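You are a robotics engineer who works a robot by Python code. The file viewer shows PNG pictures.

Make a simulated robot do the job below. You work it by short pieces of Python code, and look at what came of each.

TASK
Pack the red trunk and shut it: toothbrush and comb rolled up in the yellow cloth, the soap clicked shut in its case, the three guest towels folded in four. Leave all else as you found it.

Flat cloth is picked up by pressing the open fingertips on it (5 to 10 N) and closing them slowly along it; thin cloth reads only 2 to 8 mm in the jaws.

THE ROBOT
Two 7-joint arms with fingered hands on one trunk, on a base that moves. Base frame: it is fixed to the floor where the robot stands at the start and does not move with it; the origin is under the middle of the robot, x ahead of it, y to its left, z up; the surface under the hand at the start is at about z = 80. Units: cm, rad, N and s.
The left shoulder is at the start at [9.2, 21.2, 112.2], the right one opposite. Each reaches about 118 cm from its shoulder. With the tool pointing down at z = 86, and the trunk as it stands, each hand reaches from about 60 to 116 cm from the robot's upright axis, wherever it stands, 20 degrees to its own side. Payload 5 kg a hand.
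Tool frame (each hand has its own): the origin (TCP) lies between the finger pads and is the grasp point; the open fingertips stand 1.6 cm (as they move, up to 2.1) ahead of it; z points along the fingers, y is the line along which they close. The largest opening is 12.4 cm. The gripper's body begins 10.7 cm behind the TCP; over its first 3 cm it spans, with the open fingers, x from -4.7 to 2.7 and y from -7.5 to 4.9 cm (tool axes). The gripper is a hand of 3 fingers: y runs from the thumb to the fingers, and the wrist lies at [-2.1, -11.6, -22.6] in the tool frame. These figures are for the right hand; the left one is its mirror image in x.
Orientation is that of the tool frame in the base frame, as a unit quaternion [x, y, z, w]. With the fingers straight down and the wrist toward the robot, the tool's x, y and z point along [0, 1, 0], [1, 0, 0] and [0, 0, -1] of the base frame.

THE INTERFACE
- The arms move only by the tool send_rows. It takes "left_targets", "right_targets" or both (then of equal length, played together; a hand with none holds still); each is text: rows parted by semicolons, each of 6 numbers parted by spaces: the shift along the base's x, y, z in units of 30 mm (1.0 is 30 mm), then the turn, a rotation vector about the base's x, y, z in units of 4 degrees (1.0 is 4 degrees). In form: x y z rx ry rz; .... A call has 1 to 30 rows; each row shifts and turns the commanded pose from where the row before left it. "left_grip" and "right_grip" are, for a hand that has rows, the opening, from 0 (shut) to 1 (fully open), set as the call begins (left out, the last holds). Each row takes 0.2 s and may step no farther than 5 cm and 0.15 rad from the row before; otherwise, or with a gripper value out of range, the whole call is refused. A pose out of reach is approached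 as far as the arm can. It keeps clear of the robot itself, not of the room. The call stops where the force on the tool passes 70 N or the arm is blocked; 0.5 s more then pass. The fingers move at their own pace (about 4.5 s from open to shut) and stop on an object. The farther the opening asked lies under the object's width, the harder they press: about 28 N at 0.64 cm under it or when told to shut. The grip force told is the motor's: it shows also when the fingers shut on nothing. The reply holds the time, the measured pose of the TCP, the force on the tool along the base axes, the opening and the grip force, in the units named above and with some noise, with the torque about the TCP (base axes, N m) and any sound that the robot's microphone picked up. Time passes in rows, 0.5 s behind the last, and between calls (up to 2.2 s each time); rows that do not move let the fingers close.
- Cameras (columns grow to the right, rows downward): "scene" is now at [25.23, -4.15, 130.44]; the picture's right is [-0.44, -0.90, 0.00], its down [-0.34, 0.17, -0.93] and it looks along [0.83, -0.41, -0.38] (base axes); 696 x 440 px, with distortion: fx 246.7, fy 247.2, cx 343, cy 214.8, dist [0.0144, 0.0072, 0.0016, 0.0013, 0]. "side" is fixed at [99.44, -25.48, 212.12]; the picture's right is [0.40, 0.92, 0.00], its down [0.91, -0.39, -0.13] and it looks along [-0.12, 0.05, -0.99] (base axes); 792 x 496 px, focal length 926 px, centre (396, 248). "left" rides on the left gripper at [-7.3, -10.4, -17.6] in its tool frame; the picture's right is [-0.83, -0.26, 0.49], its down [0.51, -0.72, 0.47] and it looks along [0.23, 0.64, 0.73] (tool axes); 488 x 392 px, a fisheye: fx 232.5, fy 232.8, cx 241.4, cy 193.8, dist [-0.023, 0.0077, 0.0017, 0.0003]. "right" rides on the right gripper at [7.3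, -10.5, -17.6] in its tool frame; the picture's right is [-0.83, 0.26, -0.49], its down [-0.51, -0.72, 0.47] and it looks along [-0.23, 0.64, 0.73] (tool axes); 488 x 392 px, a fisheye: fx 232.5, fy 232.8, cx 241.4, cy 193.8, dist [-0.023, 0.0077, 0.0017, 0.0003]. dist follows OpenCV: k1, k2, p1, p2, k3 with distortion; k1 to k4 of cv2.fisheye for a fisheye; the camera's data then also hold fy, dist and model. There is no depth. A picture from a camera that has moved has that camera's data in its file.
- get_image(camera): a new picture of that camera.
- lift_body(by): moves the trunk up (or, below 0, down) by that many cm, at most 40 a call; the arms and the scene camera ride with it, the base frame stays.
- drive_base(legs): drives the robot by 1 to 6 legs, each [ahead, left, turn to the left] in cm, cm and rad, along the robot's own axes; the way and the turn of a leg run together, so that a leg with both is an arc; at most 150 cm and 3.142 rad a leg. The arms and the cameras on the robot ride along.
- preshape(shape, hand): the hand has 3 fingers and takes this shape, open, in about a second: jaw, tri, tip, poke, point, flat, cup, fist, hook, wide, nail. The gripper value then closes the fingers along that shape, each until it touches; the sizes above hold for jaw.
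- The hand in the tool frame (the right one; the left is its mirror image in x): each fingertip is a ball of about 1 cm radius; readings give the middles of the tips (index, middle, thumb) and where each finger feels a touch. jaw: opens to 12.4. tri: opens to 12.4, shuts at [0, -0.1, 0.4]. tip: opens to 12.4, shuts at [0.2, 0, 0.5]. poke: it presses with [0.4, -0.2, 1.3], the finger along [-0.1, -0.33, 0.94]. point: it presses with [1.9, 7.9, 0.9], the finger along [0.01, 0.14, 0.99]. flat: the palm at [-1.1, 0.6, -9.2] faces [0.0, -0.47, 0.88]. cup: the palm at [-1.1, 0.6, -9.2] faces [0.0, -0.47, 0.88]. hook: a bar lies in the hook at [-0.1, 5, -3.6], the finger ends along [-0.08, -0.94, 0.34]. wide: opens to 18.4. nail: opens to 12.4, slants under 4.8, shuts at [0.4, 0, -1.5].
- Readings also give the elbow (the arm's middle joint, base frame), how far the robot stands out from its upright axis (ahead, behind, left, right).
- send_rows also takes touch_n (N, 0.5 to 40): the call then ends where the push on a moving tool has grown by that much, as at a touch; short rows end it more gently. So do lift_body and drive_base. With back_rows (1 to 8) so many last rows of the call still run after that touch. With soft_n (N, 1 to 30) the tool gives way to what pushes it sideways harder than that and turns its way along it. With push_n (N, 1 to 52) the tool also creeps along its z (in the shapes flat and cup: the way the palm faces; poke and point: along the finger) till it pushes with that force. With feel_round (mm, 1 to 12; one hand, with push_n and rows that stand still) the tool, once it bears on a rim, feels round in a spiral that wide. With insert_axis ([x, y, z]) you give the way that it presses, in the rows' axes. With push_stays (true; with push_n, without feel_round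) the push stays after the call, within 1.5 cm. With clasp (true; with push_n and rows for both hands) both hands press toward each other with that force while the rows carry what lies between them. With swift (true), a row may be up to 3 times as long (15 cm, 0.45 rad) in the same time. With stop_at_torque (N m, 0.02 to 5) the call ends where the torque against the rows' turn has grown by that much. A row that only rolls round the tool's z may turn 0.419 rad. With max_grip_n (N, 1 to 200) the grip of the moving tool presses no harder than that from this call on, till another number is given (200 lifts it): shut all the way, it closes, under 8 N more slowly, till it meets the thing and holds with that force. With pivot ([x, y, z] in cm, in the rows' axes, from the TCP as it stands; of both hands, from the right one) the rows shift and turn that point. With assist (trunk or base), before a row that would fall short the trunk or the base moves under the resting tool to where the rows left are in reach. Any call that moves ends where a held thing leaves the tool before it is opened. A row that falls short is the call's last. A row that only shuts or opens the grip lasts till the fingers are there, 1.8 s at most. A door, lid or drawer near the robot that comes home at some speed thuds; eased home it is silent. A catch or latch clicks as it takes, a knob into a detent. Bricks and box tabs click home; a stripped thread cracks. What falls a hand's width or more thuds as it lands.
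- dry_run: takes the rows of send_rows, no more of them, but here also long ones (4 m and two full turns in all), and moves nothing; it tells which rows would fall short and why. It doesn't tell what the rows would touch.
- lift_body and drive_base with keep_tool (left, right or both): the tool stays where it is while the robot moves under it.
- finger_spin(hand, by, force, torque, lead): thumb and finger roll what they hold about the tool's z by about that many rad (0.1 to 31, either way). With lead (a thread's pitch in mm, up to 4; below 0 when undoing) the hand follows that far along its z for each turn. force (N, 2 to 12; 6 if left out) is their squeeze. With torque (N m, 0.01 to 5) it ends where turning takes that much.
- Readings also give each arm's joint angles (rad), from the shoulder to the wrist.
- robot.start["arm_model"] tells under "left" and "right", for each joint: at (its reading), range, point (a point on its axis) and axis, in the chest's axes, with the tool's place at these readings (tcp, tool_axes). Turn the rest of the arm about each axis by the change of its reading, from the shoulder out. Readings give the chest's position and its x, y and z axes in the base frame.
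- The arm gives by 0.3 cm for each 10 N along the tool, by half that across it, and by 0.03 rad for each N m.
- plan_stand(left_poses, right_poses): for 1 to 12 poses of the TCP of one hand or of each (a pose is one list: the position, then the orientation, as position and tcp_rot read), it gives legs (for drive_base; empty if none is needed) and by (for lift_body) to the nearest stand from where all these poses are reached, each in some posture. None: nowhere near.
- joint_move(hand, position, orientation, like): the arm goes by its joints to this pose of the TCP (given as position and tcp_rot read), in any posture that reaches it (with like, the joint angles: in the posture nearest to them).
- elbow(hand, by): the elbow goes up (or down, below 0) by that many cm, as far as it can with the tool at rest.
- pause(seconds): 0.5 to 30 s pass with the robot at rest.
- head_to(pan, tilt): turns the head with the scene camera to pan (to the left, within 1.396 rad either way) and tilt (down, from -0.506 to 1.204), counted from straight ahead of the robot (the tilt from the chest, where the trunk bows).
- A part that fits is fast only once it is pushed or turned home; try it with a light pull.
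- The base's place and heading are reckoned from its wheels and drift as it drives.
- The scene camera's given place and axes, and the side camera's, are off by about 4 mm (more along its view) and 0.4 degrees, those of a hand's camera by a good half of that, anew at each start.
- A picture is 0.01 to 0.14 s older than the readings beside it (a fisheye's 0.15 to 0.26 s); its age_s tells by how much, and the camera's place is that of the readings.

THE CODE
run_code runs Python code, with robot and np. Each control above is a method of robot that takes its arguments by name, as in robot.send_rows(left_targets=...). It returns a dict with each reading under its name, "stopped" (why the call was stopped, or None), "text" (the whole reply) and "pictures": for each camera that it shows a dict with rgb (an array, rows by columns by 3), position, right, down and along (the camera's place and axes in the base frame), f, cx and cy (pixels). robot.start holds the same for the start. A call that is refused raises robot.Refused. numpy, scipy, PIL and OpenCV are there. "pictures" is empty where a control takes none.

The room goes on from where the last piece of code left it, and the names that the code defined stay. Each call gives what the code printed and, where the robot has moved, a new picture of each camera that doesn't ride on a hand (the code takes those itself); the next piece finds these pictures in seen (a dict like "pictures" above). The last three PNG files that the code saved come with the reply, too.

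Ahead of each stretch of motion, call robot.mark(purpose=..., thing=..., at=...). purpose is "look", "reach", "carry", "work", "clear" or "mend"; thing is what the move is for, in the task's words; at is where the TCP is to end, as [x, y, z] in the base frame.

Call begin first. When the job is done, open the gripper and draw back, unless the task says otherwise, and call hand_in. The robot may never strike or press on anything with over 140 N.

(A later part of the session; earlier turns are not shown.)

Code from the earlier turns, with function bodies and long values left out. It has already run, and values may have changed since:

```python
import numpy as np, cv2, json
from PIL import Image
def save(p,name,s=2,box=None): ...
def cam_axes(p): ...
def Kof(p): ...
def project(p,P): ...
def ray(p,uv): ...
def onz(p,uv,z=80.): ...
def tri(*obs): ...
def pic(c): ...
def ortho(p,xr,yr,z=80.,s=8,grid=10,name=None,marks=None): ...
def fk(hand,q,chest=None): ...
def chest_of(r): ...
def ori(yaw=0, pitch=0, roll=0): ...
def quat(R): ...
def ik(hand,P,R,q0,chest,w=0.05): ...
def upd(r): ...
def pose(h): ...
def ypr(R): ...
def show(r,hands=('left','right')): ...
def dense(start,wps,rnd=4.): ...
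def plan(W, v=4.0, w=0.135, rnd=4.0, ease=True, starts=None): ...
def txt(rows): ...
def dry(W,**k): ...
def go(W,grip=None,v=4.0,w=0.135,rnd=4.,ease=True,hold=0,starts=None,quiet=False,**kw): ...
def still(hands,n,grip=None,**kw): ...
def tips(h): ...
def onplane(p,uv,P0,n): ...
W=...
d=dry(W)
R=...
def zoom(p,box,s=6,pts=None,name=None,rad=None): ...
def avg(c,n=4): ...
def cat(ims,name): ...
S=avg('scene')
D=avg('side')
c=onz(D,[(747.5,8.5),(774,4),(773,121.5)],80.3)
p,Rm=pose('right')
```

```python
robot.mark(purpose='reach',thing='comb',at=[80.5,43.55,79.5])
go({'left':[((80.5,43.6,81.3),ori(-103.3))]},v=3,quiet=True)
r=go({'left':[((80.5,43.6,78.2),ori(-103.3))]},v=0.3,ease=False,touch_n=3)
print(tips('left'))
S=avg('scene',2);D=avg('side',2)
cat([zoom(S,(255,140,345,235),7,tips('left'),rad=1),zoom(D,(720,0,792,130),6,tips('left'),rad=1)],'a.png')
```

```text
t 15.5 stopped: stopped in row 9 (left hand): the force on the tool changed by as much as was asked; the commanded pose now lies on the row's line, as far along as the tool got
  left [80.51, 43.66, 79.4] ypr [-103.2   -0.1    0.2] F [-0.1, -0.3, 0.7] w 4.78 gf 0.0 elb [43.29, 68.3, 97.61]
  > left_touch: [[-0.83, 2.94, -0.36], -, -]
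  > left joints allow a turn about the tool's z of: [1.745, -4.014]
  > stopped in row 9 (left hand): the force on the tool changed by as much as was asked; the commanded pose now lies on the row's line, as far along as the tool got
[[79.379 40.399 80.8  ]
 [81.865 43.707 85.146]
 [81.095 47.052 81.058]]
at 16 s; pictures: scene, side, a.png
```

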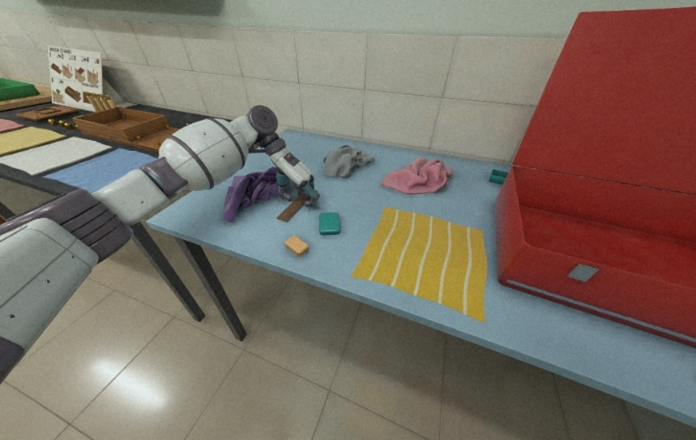

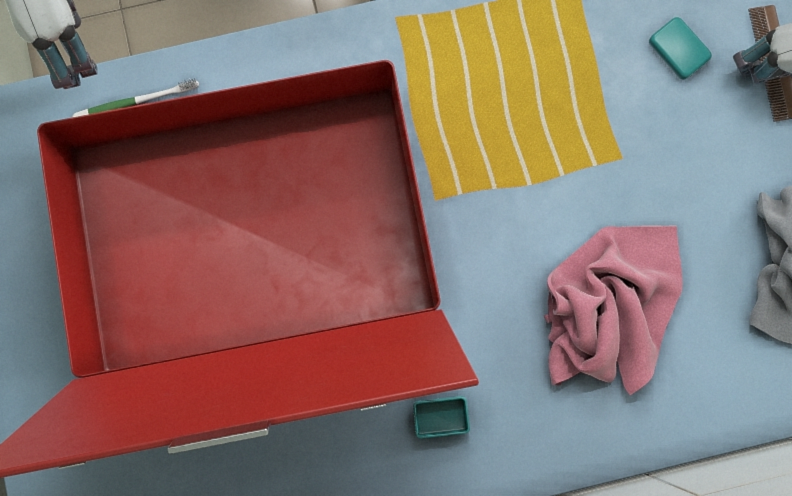

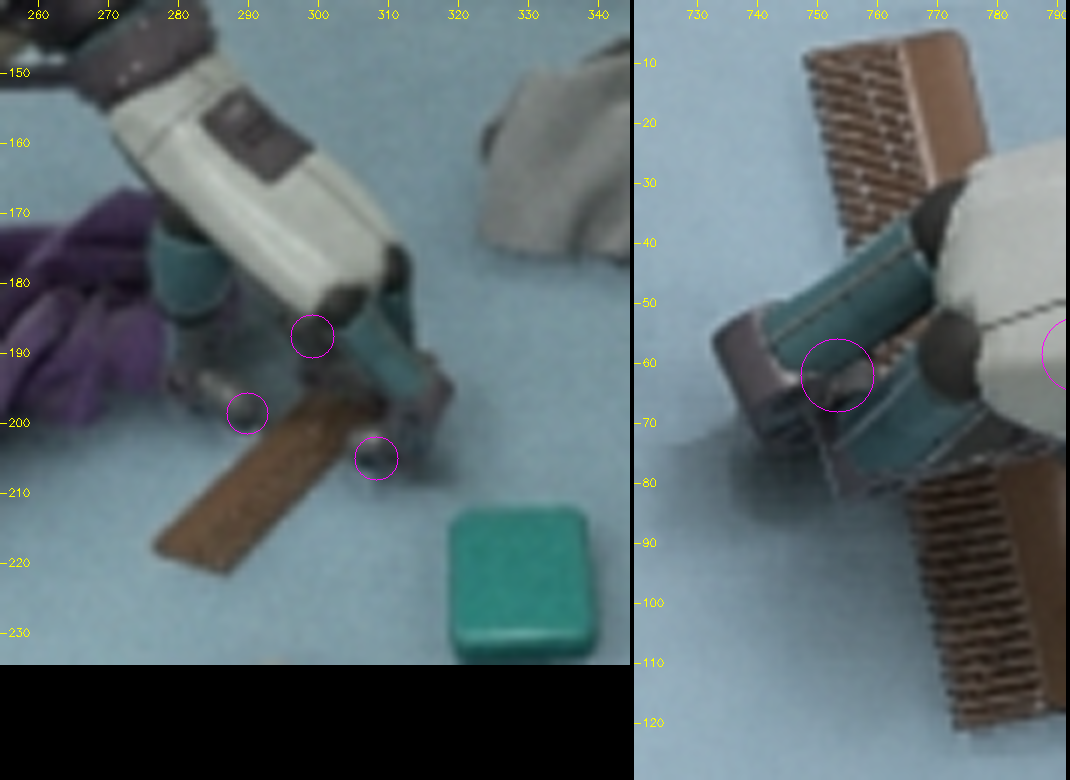

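```python
r=still(['left'],2,push_n=3)
r=still(['left'],7,grip={'left':0},push_n=3,max_grip_n=5)
robot.mark(purpose='carry',thing='comb',at=[72.5,5,80.2])
p,Rm=pose('left')
r=go({'left':[(p+[0,0,4],None)]},v=0.8,ease=False)
S=avg('scene',2);D=avg('side',2)
cat([zoom(S,(255,140,345,235),7),zoom(D,(700,0,792,130),6)],'a.png')
```

```text
t 16.1 stopped: None
  left [80.5, 43.65, 79.38] ypr [-103.2   -0.1    0.2] F [0.2, -0.4, 1.6] w 4.78 gf 0.0 elb [43.29, 68.29, 97.49]
  > left_mean force: [-0.04, -0.41, 1.4]
  > left_touch: [[-0.75, 2.9, -0.37], -, -]
  > right_mean force: [0.05, 0.54, 0.12]
  > left joints allow a turn about the tool's z of: [1.745, -4.014]
t 18.7 stopped: None
  left [80.52, 43.67, 79.36] ypr [-103.2   -0.1    0.2] F [0.3, -0.4, 3.7] w 3.25 gf 4.6 elb [43.29, 68.29, 97.49]
  > left_mean force: [-0.35, 0.14, 3.08]
  > left_touch: [[-0.18, 1.89, -0.54], -, [0.17, -2.09, -0.6]]
  > right_mean force: [0.04, 0.58, 0.15]
  > left joints allow a turn about the tool's z of: [1.745, -4.014]
t 21.0 stopped: None
  left [80.5, 43.73, 83.23] ypr [-103.2    0.    -0.2] F [0.0, 0.0, -0.5] w 3.19 gf 4.9 elb [43.78, 68.41, 98.79]
  > left_touch: [[0.11, 1.94, -0.58], -, [0.2, -2.06, -0.5]]
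  > left joints allow a turn about the tool's z of: [1.745, -4.014]
at 21 s; pictures: scene, side, a.png
```

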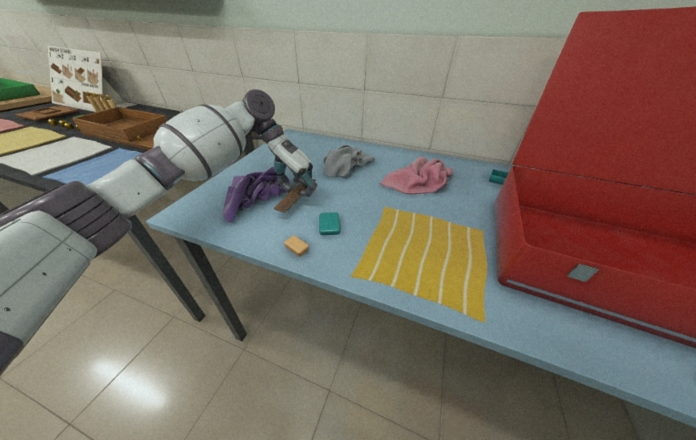

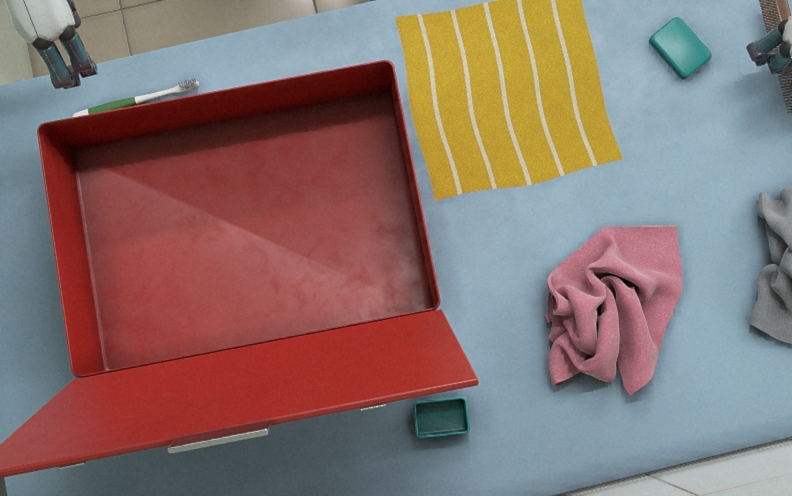

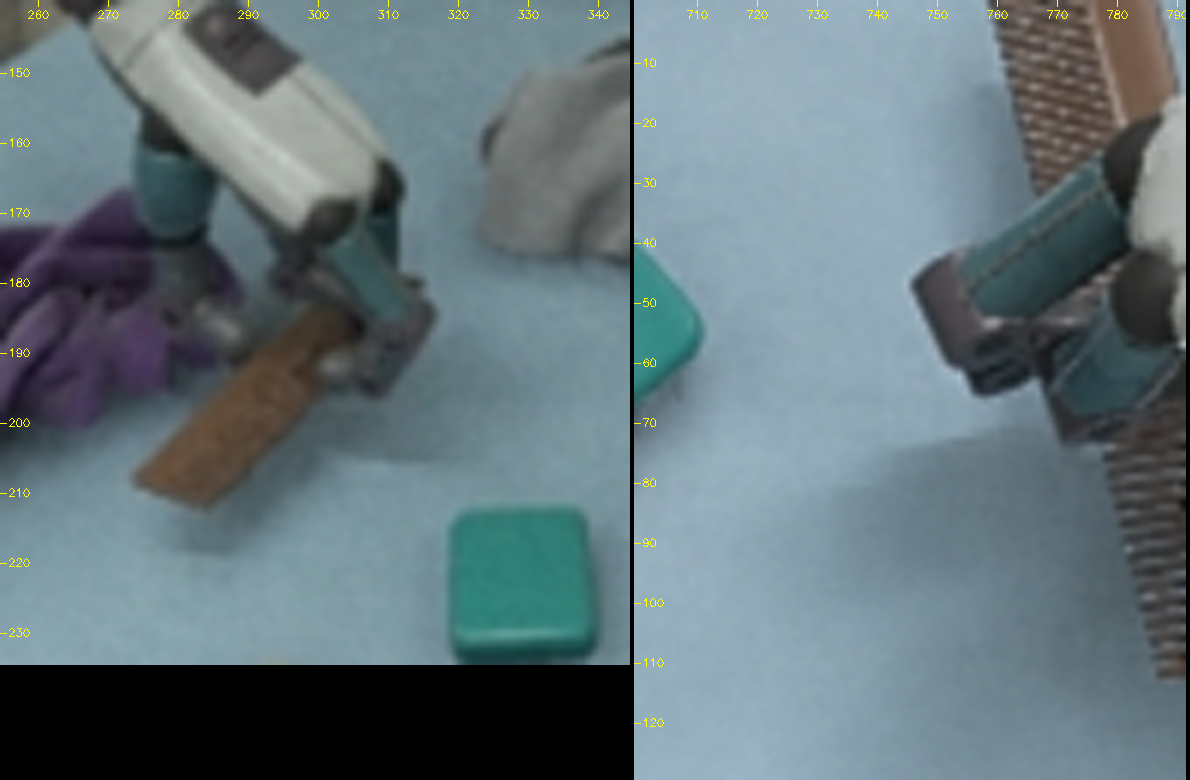

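```python
W={'left':[((77,24,88),ori(-55)),((73.7,5.2,84),ori(-10.5)),((73.7,5.2,80.6),None)],
   'right':[((45.5,-45.6,92),ori(-8,8)),((46.3,-45.4,87),ori(-8,8)),((46.5,-45.4,84.5),ori(-8,8))]}
d=dry(W,v=3,w=.11,rnd=8)
if 'every row' in d['text']:
    r=go(W,v=3,w=.11,rnd=8)
    L=pic('left');R=pic('right');save(L,'l.png');save(R,'r.png'); D=avg('side',2)
    cat([zoom(D,(40,40,220,160),5,tips('right'),rad=1),zoom(D,(400,0,640,200),3)],'a.png')
```

```text
18 rows: every row is in reach
left fingertips at the last pose, as now bent (base frame): [[76.2, 4.3, 82.0], [73.5, 6.4, 87.4], [70.8, 5.4, 82.2]]
right fingertips at the last pose, as now bent (base frame): [[50.1, -45.0, 84.5], [49.6, -47.4, 84.6], [43.0, -44.8, 83.7]]
t 25.0 stopped: None
  left [73.69, 5.14, 80.59] ypr [-10.6   0.3   0.2] F [0.1, -0.3, -0.3] w 3.19 gf 5.2 elb [50.91, 50.5, 91.7]
  right [46.43, -45.44, 84.55] ypr [-8.2  8.4 -0.1] F [-2.7, 1.3, 1.2] w 5.05 gf 0.0 elb [-10.11, -49.57, 119.51]
  > left_touch: [[0.25, 1.95, -0.63], -, [0.17, -2.06, -0.54]]
  > right_touch: [-, [-1.64, 7.49, -4.02], -]
  > left joints allow a turn about the tool's z of: [3.84, -1.92]
  > right joints allow a turn about the tool's z of: [5.934, -0.175]
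at 25 s; pictures: scene, side, l.png, r.png, a.png
```

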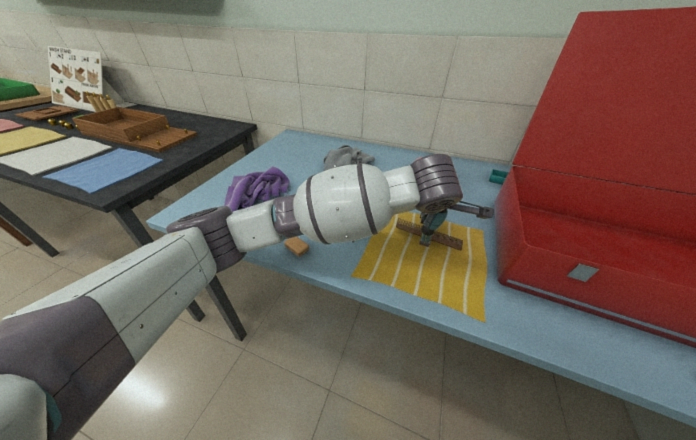

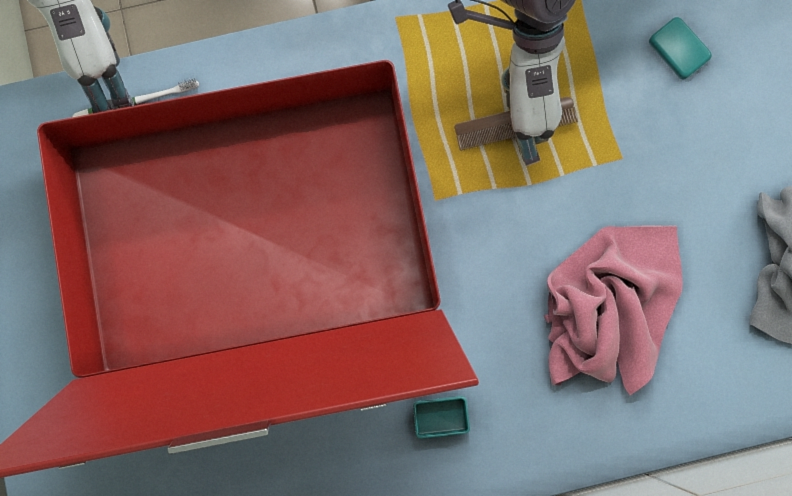

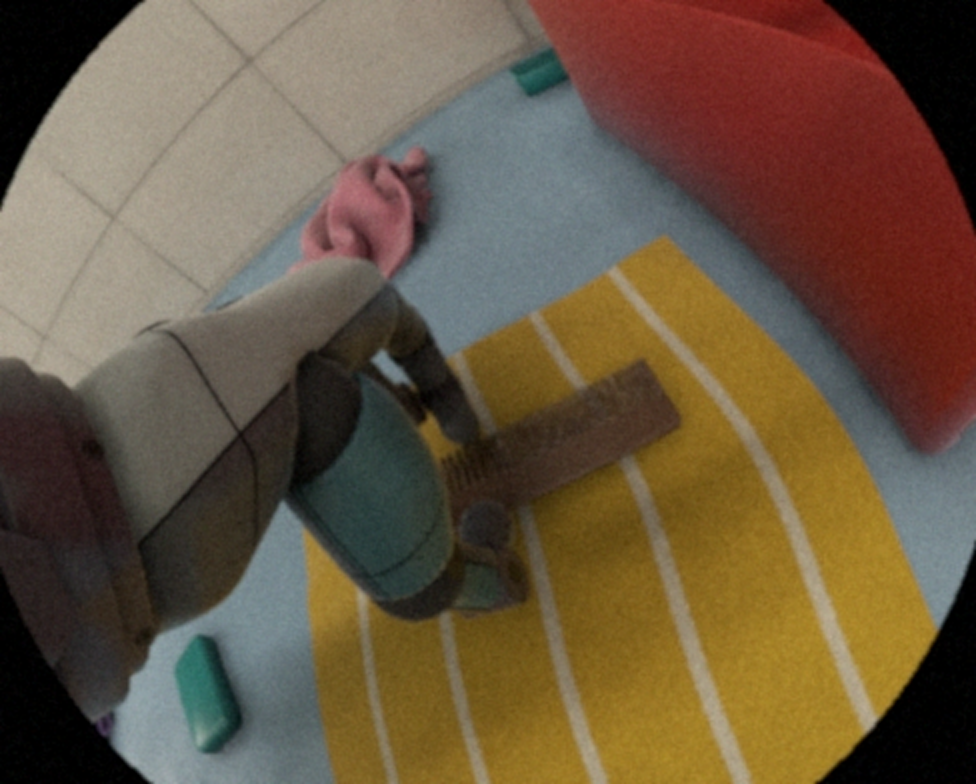

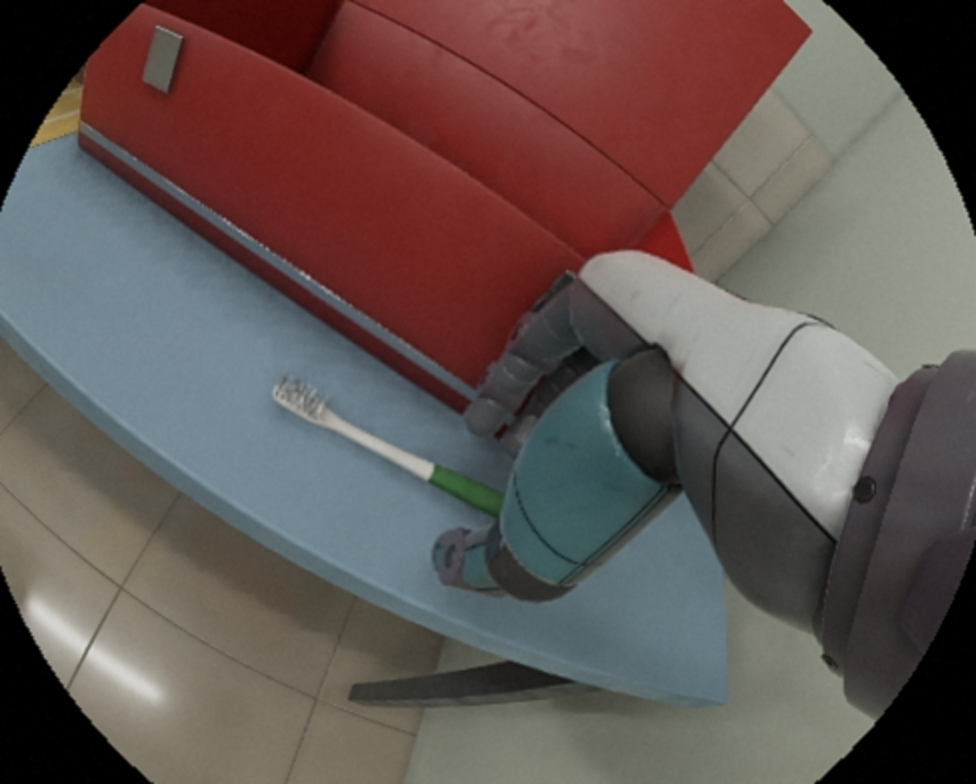

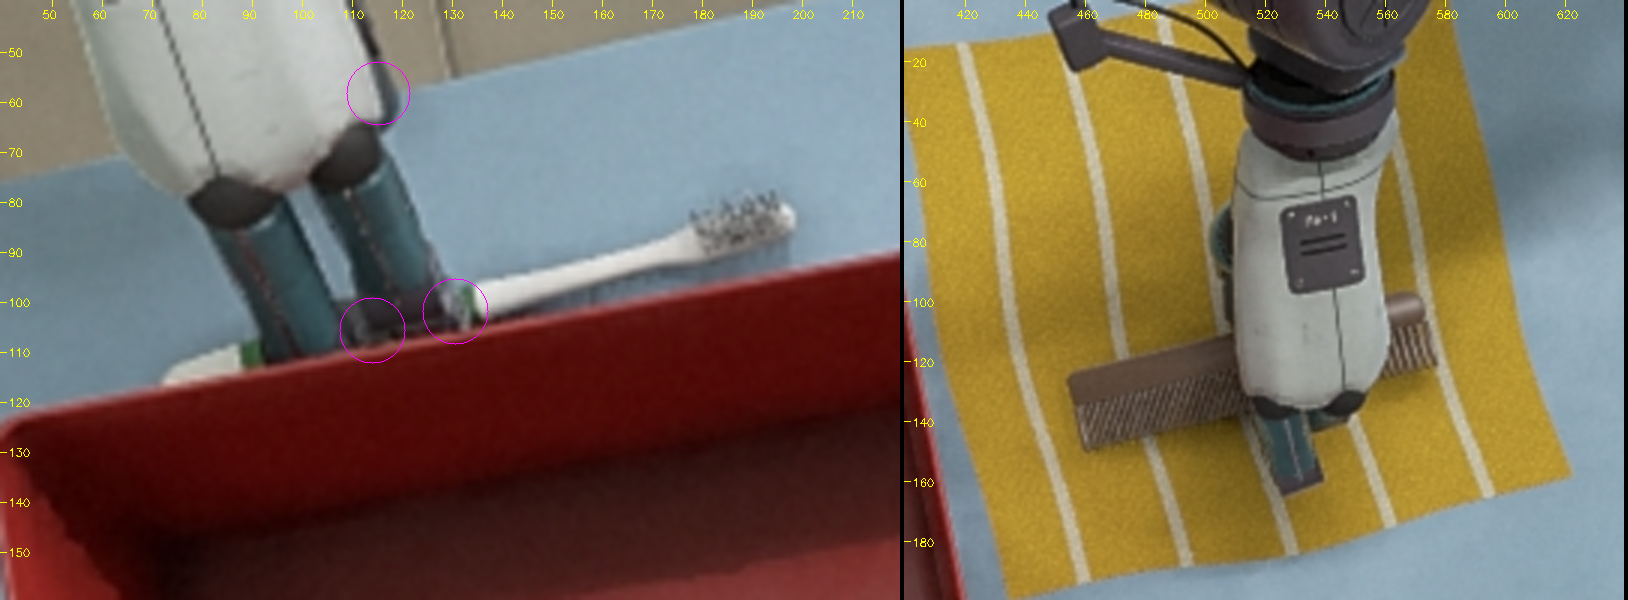

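```python
W={'left':[((73.7,5.05,80.2),ori(-10.5)),((73.7,5.05,79.85),None)],
   'right':[((45.95,-45.3,84.2),ori(-8,8)),((45.95,-45.3,82.6),ori(-8,8))]}
go(W,v=1,rnd=.3,quiet=True)
r=go({'left':[((73.7,5.05,79.2),ori(-10.5))]},v=0.15,ease=False,touch_n=1.5)
robot.mark(purpose='clear',thing='comb',at=[74,14,90])
still(['left'],3,grip={'left':4.7})
print(tips('right'))
R=avg('right',2);ortho(R,(40,58),(-58,-32),z=80.7,s=35,grid=2,marks=tips('right'),name='a.png')
```

```text
t 27.6 stopped: stopped in row 5 (left hand): the force on the tool changed by as much as was asked; the commanded pose now lies on the row's line, as far along as the tool got
  left [73.71, 5.05, 79.54] ypr [-10.4  -0.1   0.1] F [0.1, -0.4, 0.4] w 3.19 gf 5.3 elb [50.8, 50.51, 91.61]
  > left_touch: [[0.06, 1.88, -0.62], -, [0.19, -2.08, -0.45]]
  > left joints allow a turn about the tool's z of: [3.84, -1.92]
  > stopped in row 5 (left hand): the force on the tool changed by as much as was asked; the commanded pose now lies on the row's line, as far along as the tool got
t 29.1 stopped: None
  left [73.72, 5.04, 79.52] ypr [-10.6  -0.1   0.1] F [0.1, -0.3, -0.1] w 4.87 gf 0.1 elb [50.8, 50.51, 91.61]
  > left_mean force: [0.09, -0.4, -0.01]
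  > right_mean force: [-0.02, 0.79, 0.33]
  > left joints allow a turn about the tool's z of: [3.84, -1.92]
[[ 49.674 -44.945  82.591]
 [ 49.135 -47.284  82.592]
 [ 42.451 -44.822  81.768]]
at 29 s; pictures: scene, side, a.png
```

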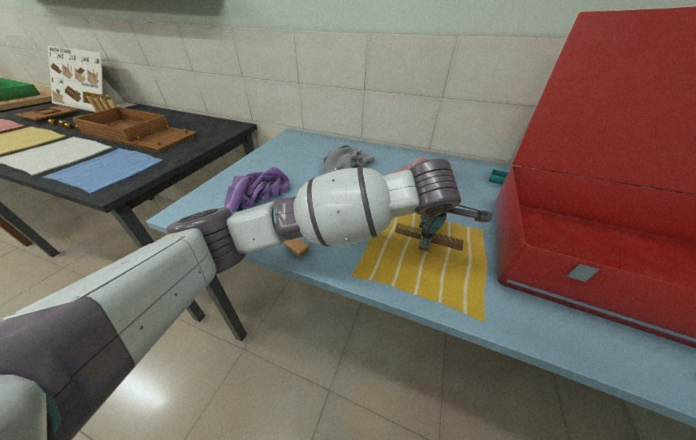

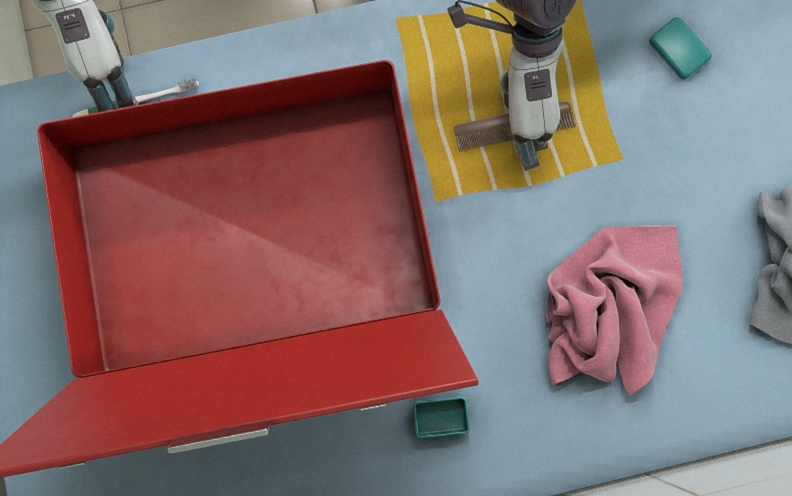

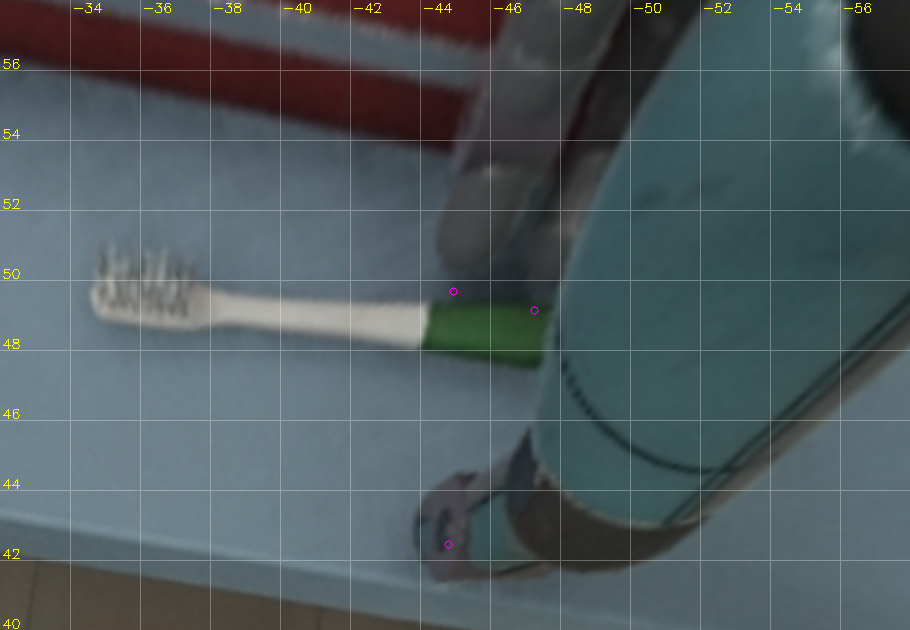

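```python
robot.mark(purpose='reach',thing='toothbrush',at=[44.5,-45.1,81.6])
W={'left':[((73.7,5.05,84),None),((79,21,90),ori(-25))],
   'right':[((45.5,-45.2,82.95),ori(-9,5.5)),((44.45,-45.1,82.9),ori(-9,0.5))]}
r=go(W,grip={'right':9.5},v=3.2,rnd=3)
print(tips('right'),r['right_fingertips'])
R=avg('right',2);ortho(R,(36,58),(-58,-32),z=80.7,s=35,grid=2,marks=tips('right'),name='a.png')
```

```text
t 32.0 stopped: None
  left [78.95, 21.02, 90.01] ypr [-24.7   0.   -0.4] F [-0.3, -0.4, -0.2] w 4.87 gf 0.0 elb [47.31, 63.5, 98.11]
  right [44.46, -44.96, 82.88] ypr [-9.   0.6  0.1] F [0.2, 0.1, 0.2] w 9.34 gf 0.0 elb [-9.2, -49.9, 119.5]
  > left joints allow a turn about the tool's z of: [3.491, -2.443]
  > right joints allow a turn about the tool's z of: [1.745, -0.175]
[[ 50.243 -45.045  82.418]
 [ 49.852 -47.444  82.412]
 [ 38.768 -44.097  82.494]] [[0.82, 5.72, 0.52], [-1.61, 5.71, 0.52], [-0.04, -5.76, 0.33]]
at 32 s; pictures: scene, side, a.png
```

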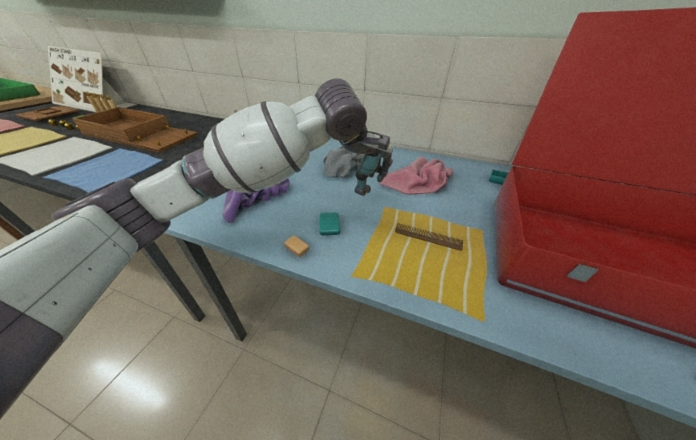

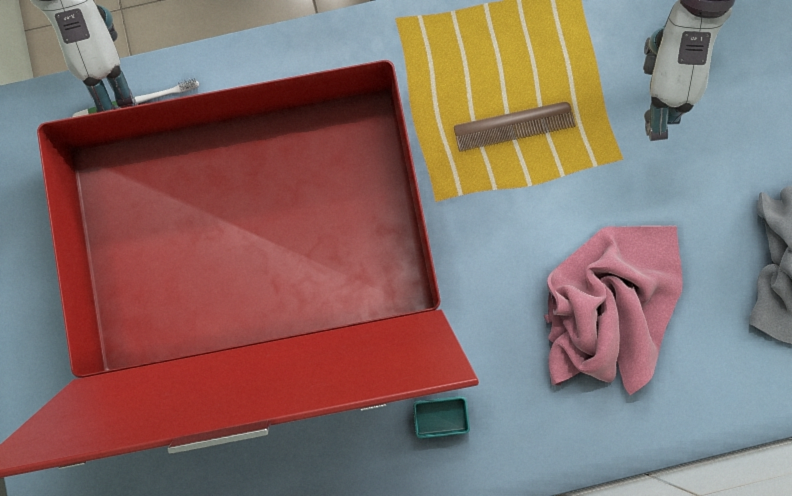

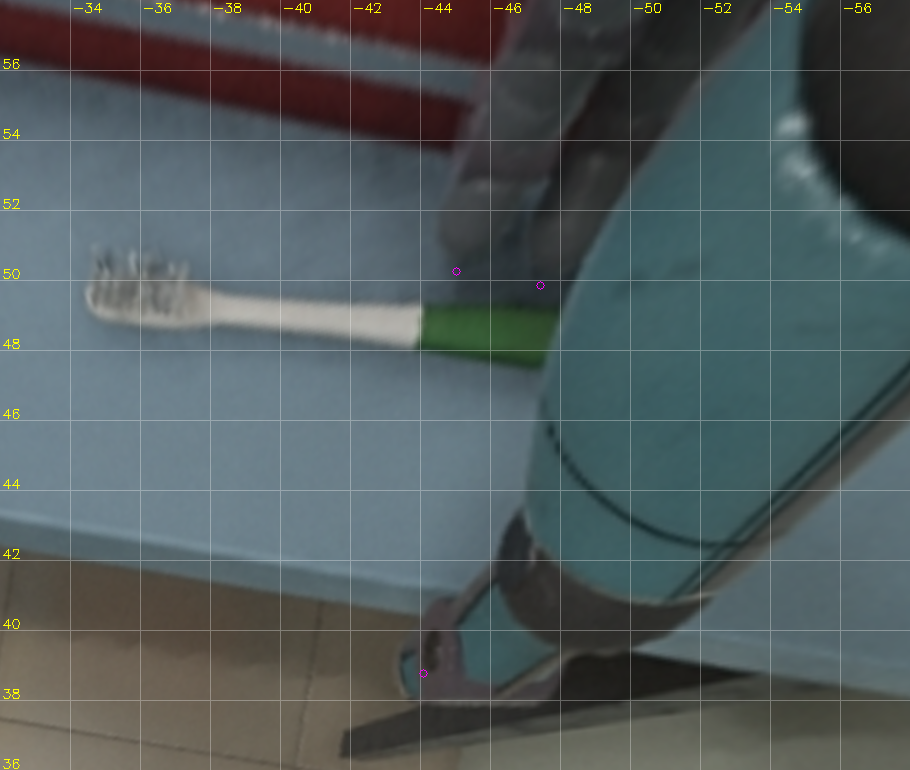

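```python
r=go({'right':[((44.65,-45.0,80.6),ori(-9,0.5))]},v=0.25,ease=False,touch_n=2.5)
print(tips('right'))
R=avg('right',2);ortho(R,(36,58),(-58,-32),z=80.7,s=35,grid=2,marks=tips('right'),name='a.png')
```

```text
t 34.1 stopped: stopped in row 8 (right hand): the force on the tool changed by as much as was asked; the commanded pose now lies on the row's line, as far along as the tool got
  right [44.57, -44.99, 81.62] ypr [-9.   0.6  0.1] F [0.3, 0.0, 0.5] w 9.31 gf 0.0 elb [-8.79, -50.0, 119.21]
  > right_touch: [-, [-0.93, 5.77, 1.64], -]
  > right joints allow a turn about the tool's z of: [5.934, -0.175]
  > stopped in row 8 (right hand): the force on the tool changed by as much as was asked; the commanded pose now lies on the row's line, as far along as the tool got
[[ 50.353 -45.075  81.158]
 [ 49.962 -47.474  81.152]
 [ 38.878 -44.127  81.234]]
at 34 s; pictures: scene, side, a.png
```

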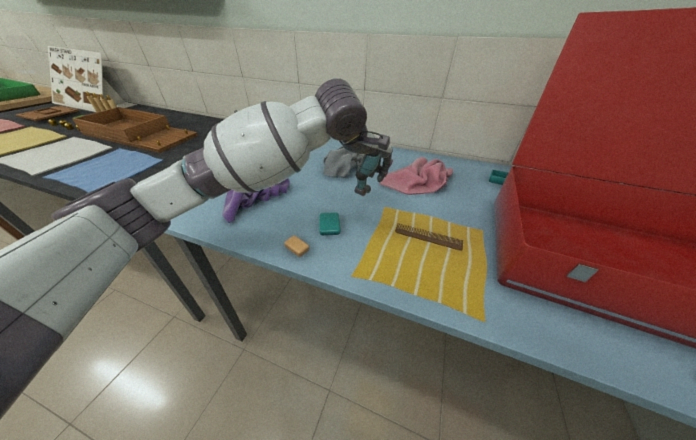

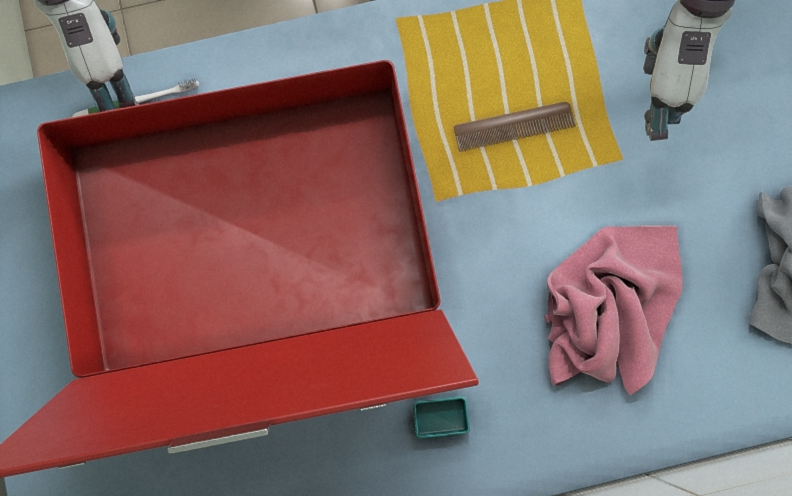

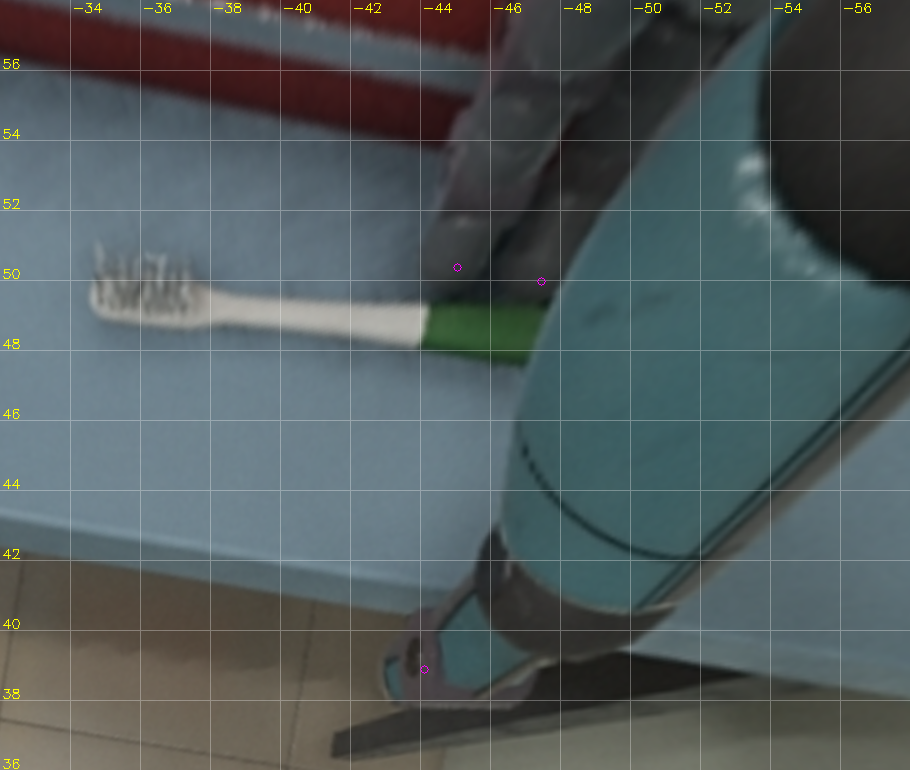

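```python
rows=np.zeros((17,6)); rows[0,2]=0.08/3; rows[6:14,0]=1.2/8/3; rows[6:14,1]=-.2/8/3
r=show(robot.send_rows(right_targets=txt(rows),right_grip=0,max_grip_n=10),['right'])
R=avg('right',2);save(R,'r.png')
if 0.7<r['right_gripper_width']<2.2:
    robot.mark(purpose='carry',thing='toothbrush',at=[73.8,4.5,82.2])
    p,_=pose('right'); r=go({'right':[(p+[-0.5,0,5],None)]},v=1.2)
    R=avg('right',2);save(R,'b.png')
```

```text
t 41.1 stopped: None
  right [45.74, -45.09, 81.84] ypr [-9.   0.6  0.1] F [-1.5, 0.1, 3.2] w 0.35 gf 4.7 elb [-7.89, -50.39, 118.5]
  > left_mean force: [-0.2, -0.57, -0.28]
  > right_mean force: [-1.65, 0.37, 3.62]
  > right_touch: [[0.63, -0.2, 0.9], [-1.7, 0.24, 1.0], [0.02, -1.07, 1.02]]
  > right joints allow a turn about the tool's z of: [5.76, -0.175]
at 41 s; pictures: scene, side, r.png
```

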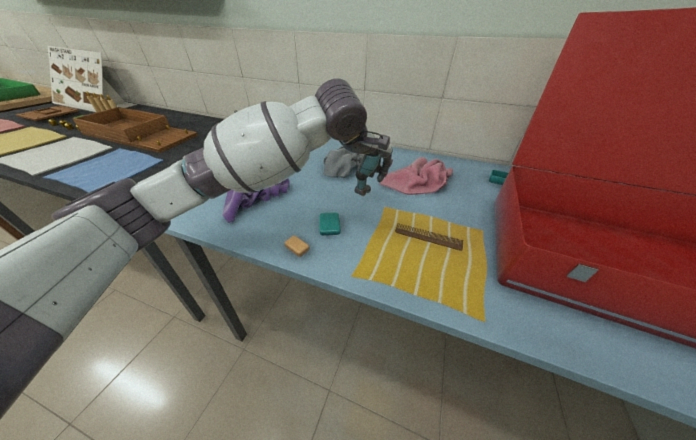

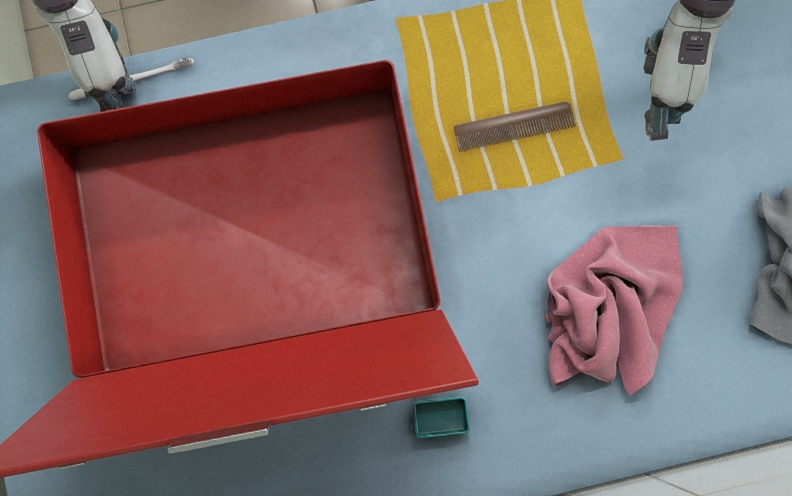

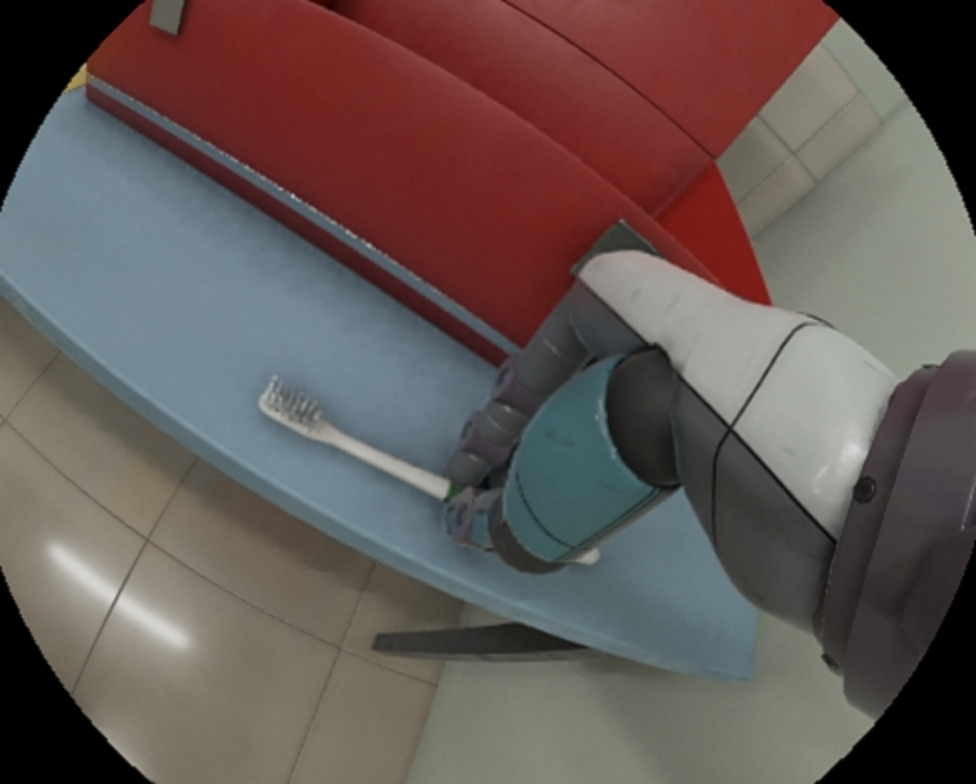

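```python
print(r['right_fingertips'],tips('right'))
D=avg('side',3)
cat([ortho(R,(36,58),(-58,-32),z=80.6,s=30,grid=2,marks=tips('right')),ortho(D,(36,58),(-58,-32),z=80.6,s=30,grid=2,marks=tips('right'))],'a.png')
```

```text
[[0.78, 0.45, 0.46], [-1.59, 0.89, 0.37], [-0.01, -1.57, 0.28]] [[ 46.311 -44.39   81.386]
 [ 46.374 -46.8    81.475]
 [ 44.191 -44.854  81.545]]
at 41 s; pictures: a.png
```

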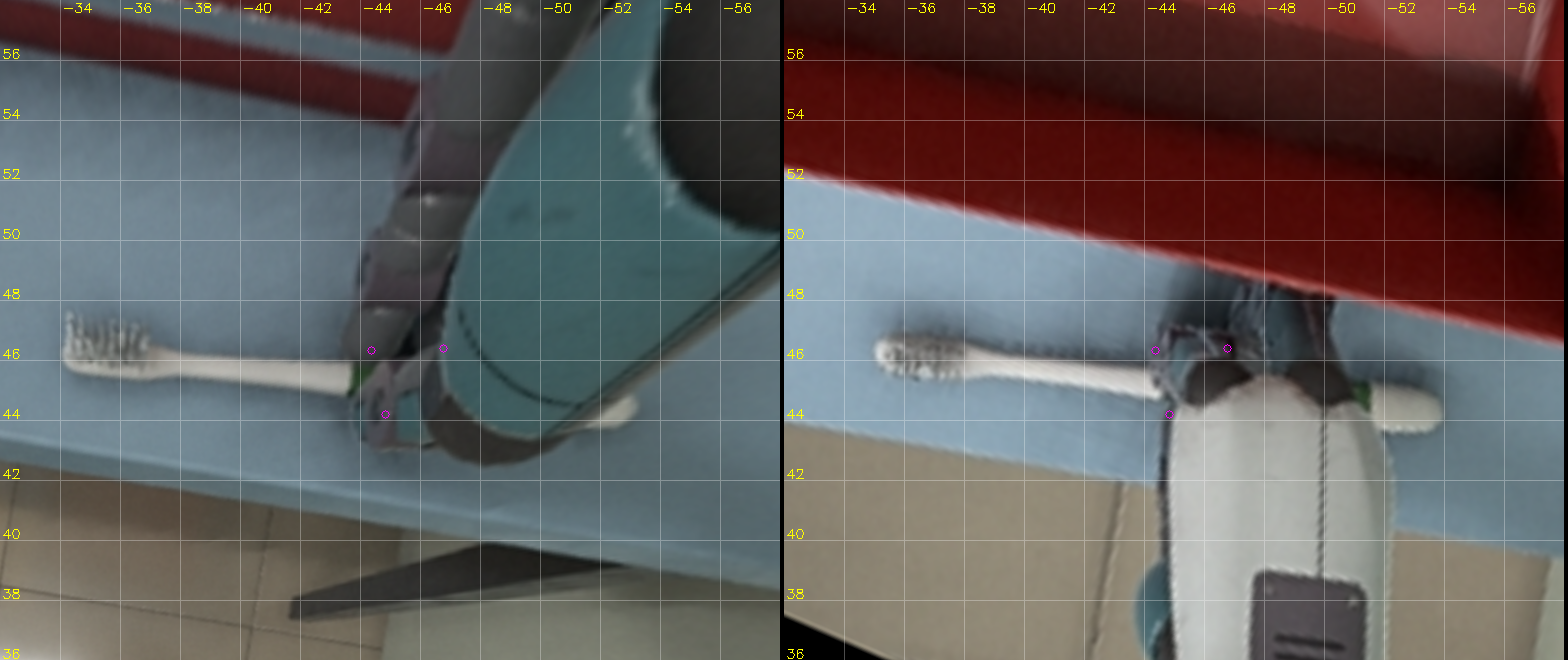

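```python
robot.mark(purpose='mend',thing='toothbrush',at=[45.3,-45.6,79.6])
go({'right':[((45.5,-45.1,82.1),ori(-8)),((44.2,-45.2,83.6),ori(-7))]},grip={'right':3},v=0.6,ease=False,quiet=True)
r=show(robot.preshape(shape='nail',hand='right'),['right'])
r=go({'right':[((44.2,-45.3,83.4),ori(-6.5)),((45.2,-45.8,82.3),ori(-6.5))]},grip={'right':2.9},v=0.15,ease=False,hold=4)
print(r['right_fingertips'],tips('right'))
R=avg('right',2);D=avg('side',3)
cat([ortho(R,(36,58),(-58,-32),z=80.6,s=30,grid=2,marks=tips('right')),ortho(D,(36,58),(-58,-32),z=80.6,s=30,grid=2,marks=tips('right'))],'a.png')
```

```text
t 43.3 stopped: None
  right [44.21, -45.26, 83.46] ypr [-7.2  0.  -0.2] F [0.3, 0.1, 0.1] w 11.11 gf 0.2 elb [-9.4, -49.69, 120.0]
t 46.5 stopped: None
  right [45.15, -45.86, 82.31] ypr [-6.6  0.  -0.2] F [-0.1, 0.3, 0.3] w 2.96 gf 0.1 elb [-8.4, -50.11, 119.19]
  > left_mean force: [-0.31, -0.5, -0.4]
  > right_mean force: [0.1, 0.35, 0.21]
  > right joints allow a turn about the tool's z of: [5.934, 0.0]
[[0.45, 2.45, -1.47], [-1.32, -0.37, -5.67], [0.22, -2.53, -1.7]] [[ 47.636 -45.692  83.779]
 [ 44.631 -47.112  87.984]
 [ 42.663 -45.344  84.009]]
at 47 s; pictures: scene, side, a.png
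```

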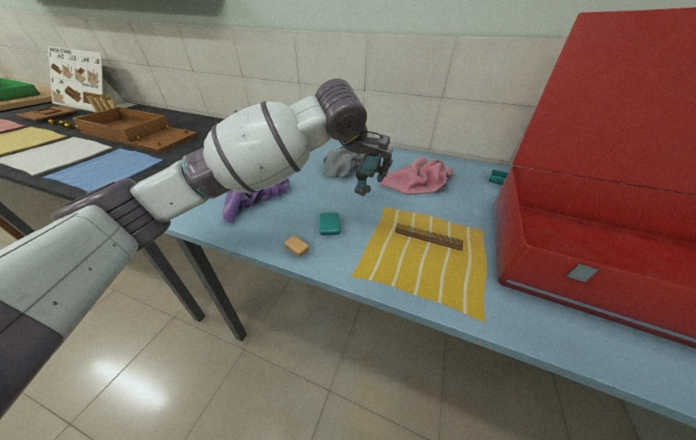

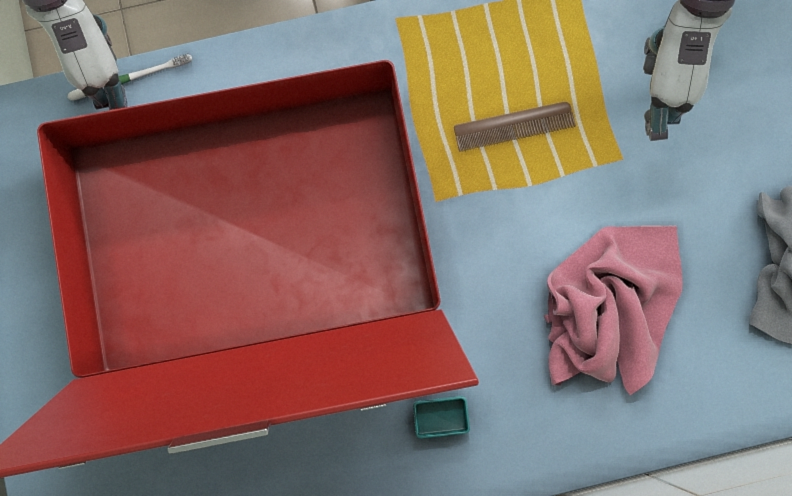

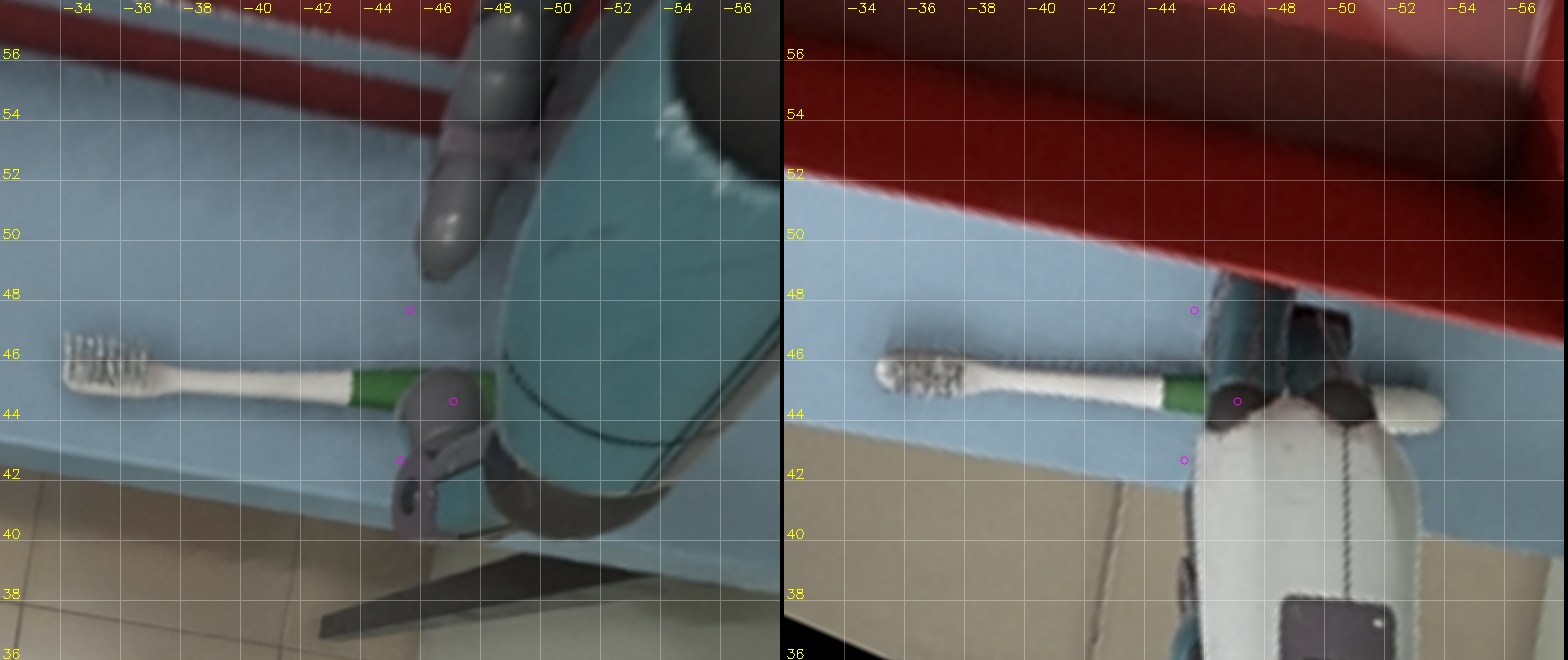

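```python
go({'right':[((44.9,-46.2,80.5),ori(-3.5))]},v=1,ease=False,quiet=True)
r=go({'right':[((44.9,-46.2,78.6),ori(-3.5))]},v=0.3,ease=False,touch_n=3)
r=still(['right'],7,grip={'right':0},push_n=3,max_grip_n=7)
if 0.5<r['right_gripper_width']<2.2:
    robot.mark(purpose='carry',thing='toothbrush',at=[73.8,4.5,80.2])
    p,_=pose('right'); r=go({'right':[(p+[-0.3,0,4],None)]},v=0.8,ease=False)
R=avg('right',2);save(R,'r.png')
```

```text
t 49.0 stopped: stopped in row 6 (right hand): the force on the tool changed by as much as was asked; the commanded pose now lies on the row's line, as far along as the tool got
  right [44.92, -46.18, 79.61] ypr [-3.4  0.2  0. ] F [0.3, 0.0, 2.8] w 2.93 gf 0.1 elb [-7.7, -50.39, 118.8]
  > right_touch: [[0.87, 1.85, -0.42], -, -]
  > right joints allow a turn about the tool's z of: [5.934, 0.0]
  > stopped in row 6 (right hand): the force on the tool changed by as much as was asked; the commanded pose now lies on the row's line, as far along as the tool got
t 52.3 stopped: None
  right [44.9, -46.19, 79.56] ypr [-3.4 -0.   0. ] F [-0.1, 0.3, 2.9] w 0.75 gf 4.9 elb [-7.7, -50.39, 118.8]
  > left_mean force: [-0.23, -0.34, -0.2]
  > right_mean force: [-0.02, 0.15, 3.04]
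  > right_touch: [[0.66, 0.47, -0.94], -, [0.2, -0.97, -1.26]]
  > right joints allow a turn about the tool's z of: [5.934, 0.0]
t 53.9 stopped: None
  right [44.61, -46.2, 83.5] ypr [-3.4 -0.   0. ] F [0.2, 0.2, 0.0] w 0.52 gf 7.1 elb [-9.01, -49.8, 120.2]
  > right_touch: [[0.3, 0.41, -0.82], -, [0.23, -0.81, -1.23]]
  > right joints allow a turn about the tool's z of: [1.92, 0.0]
at 54 s; pictures: scene, side, r.png
```

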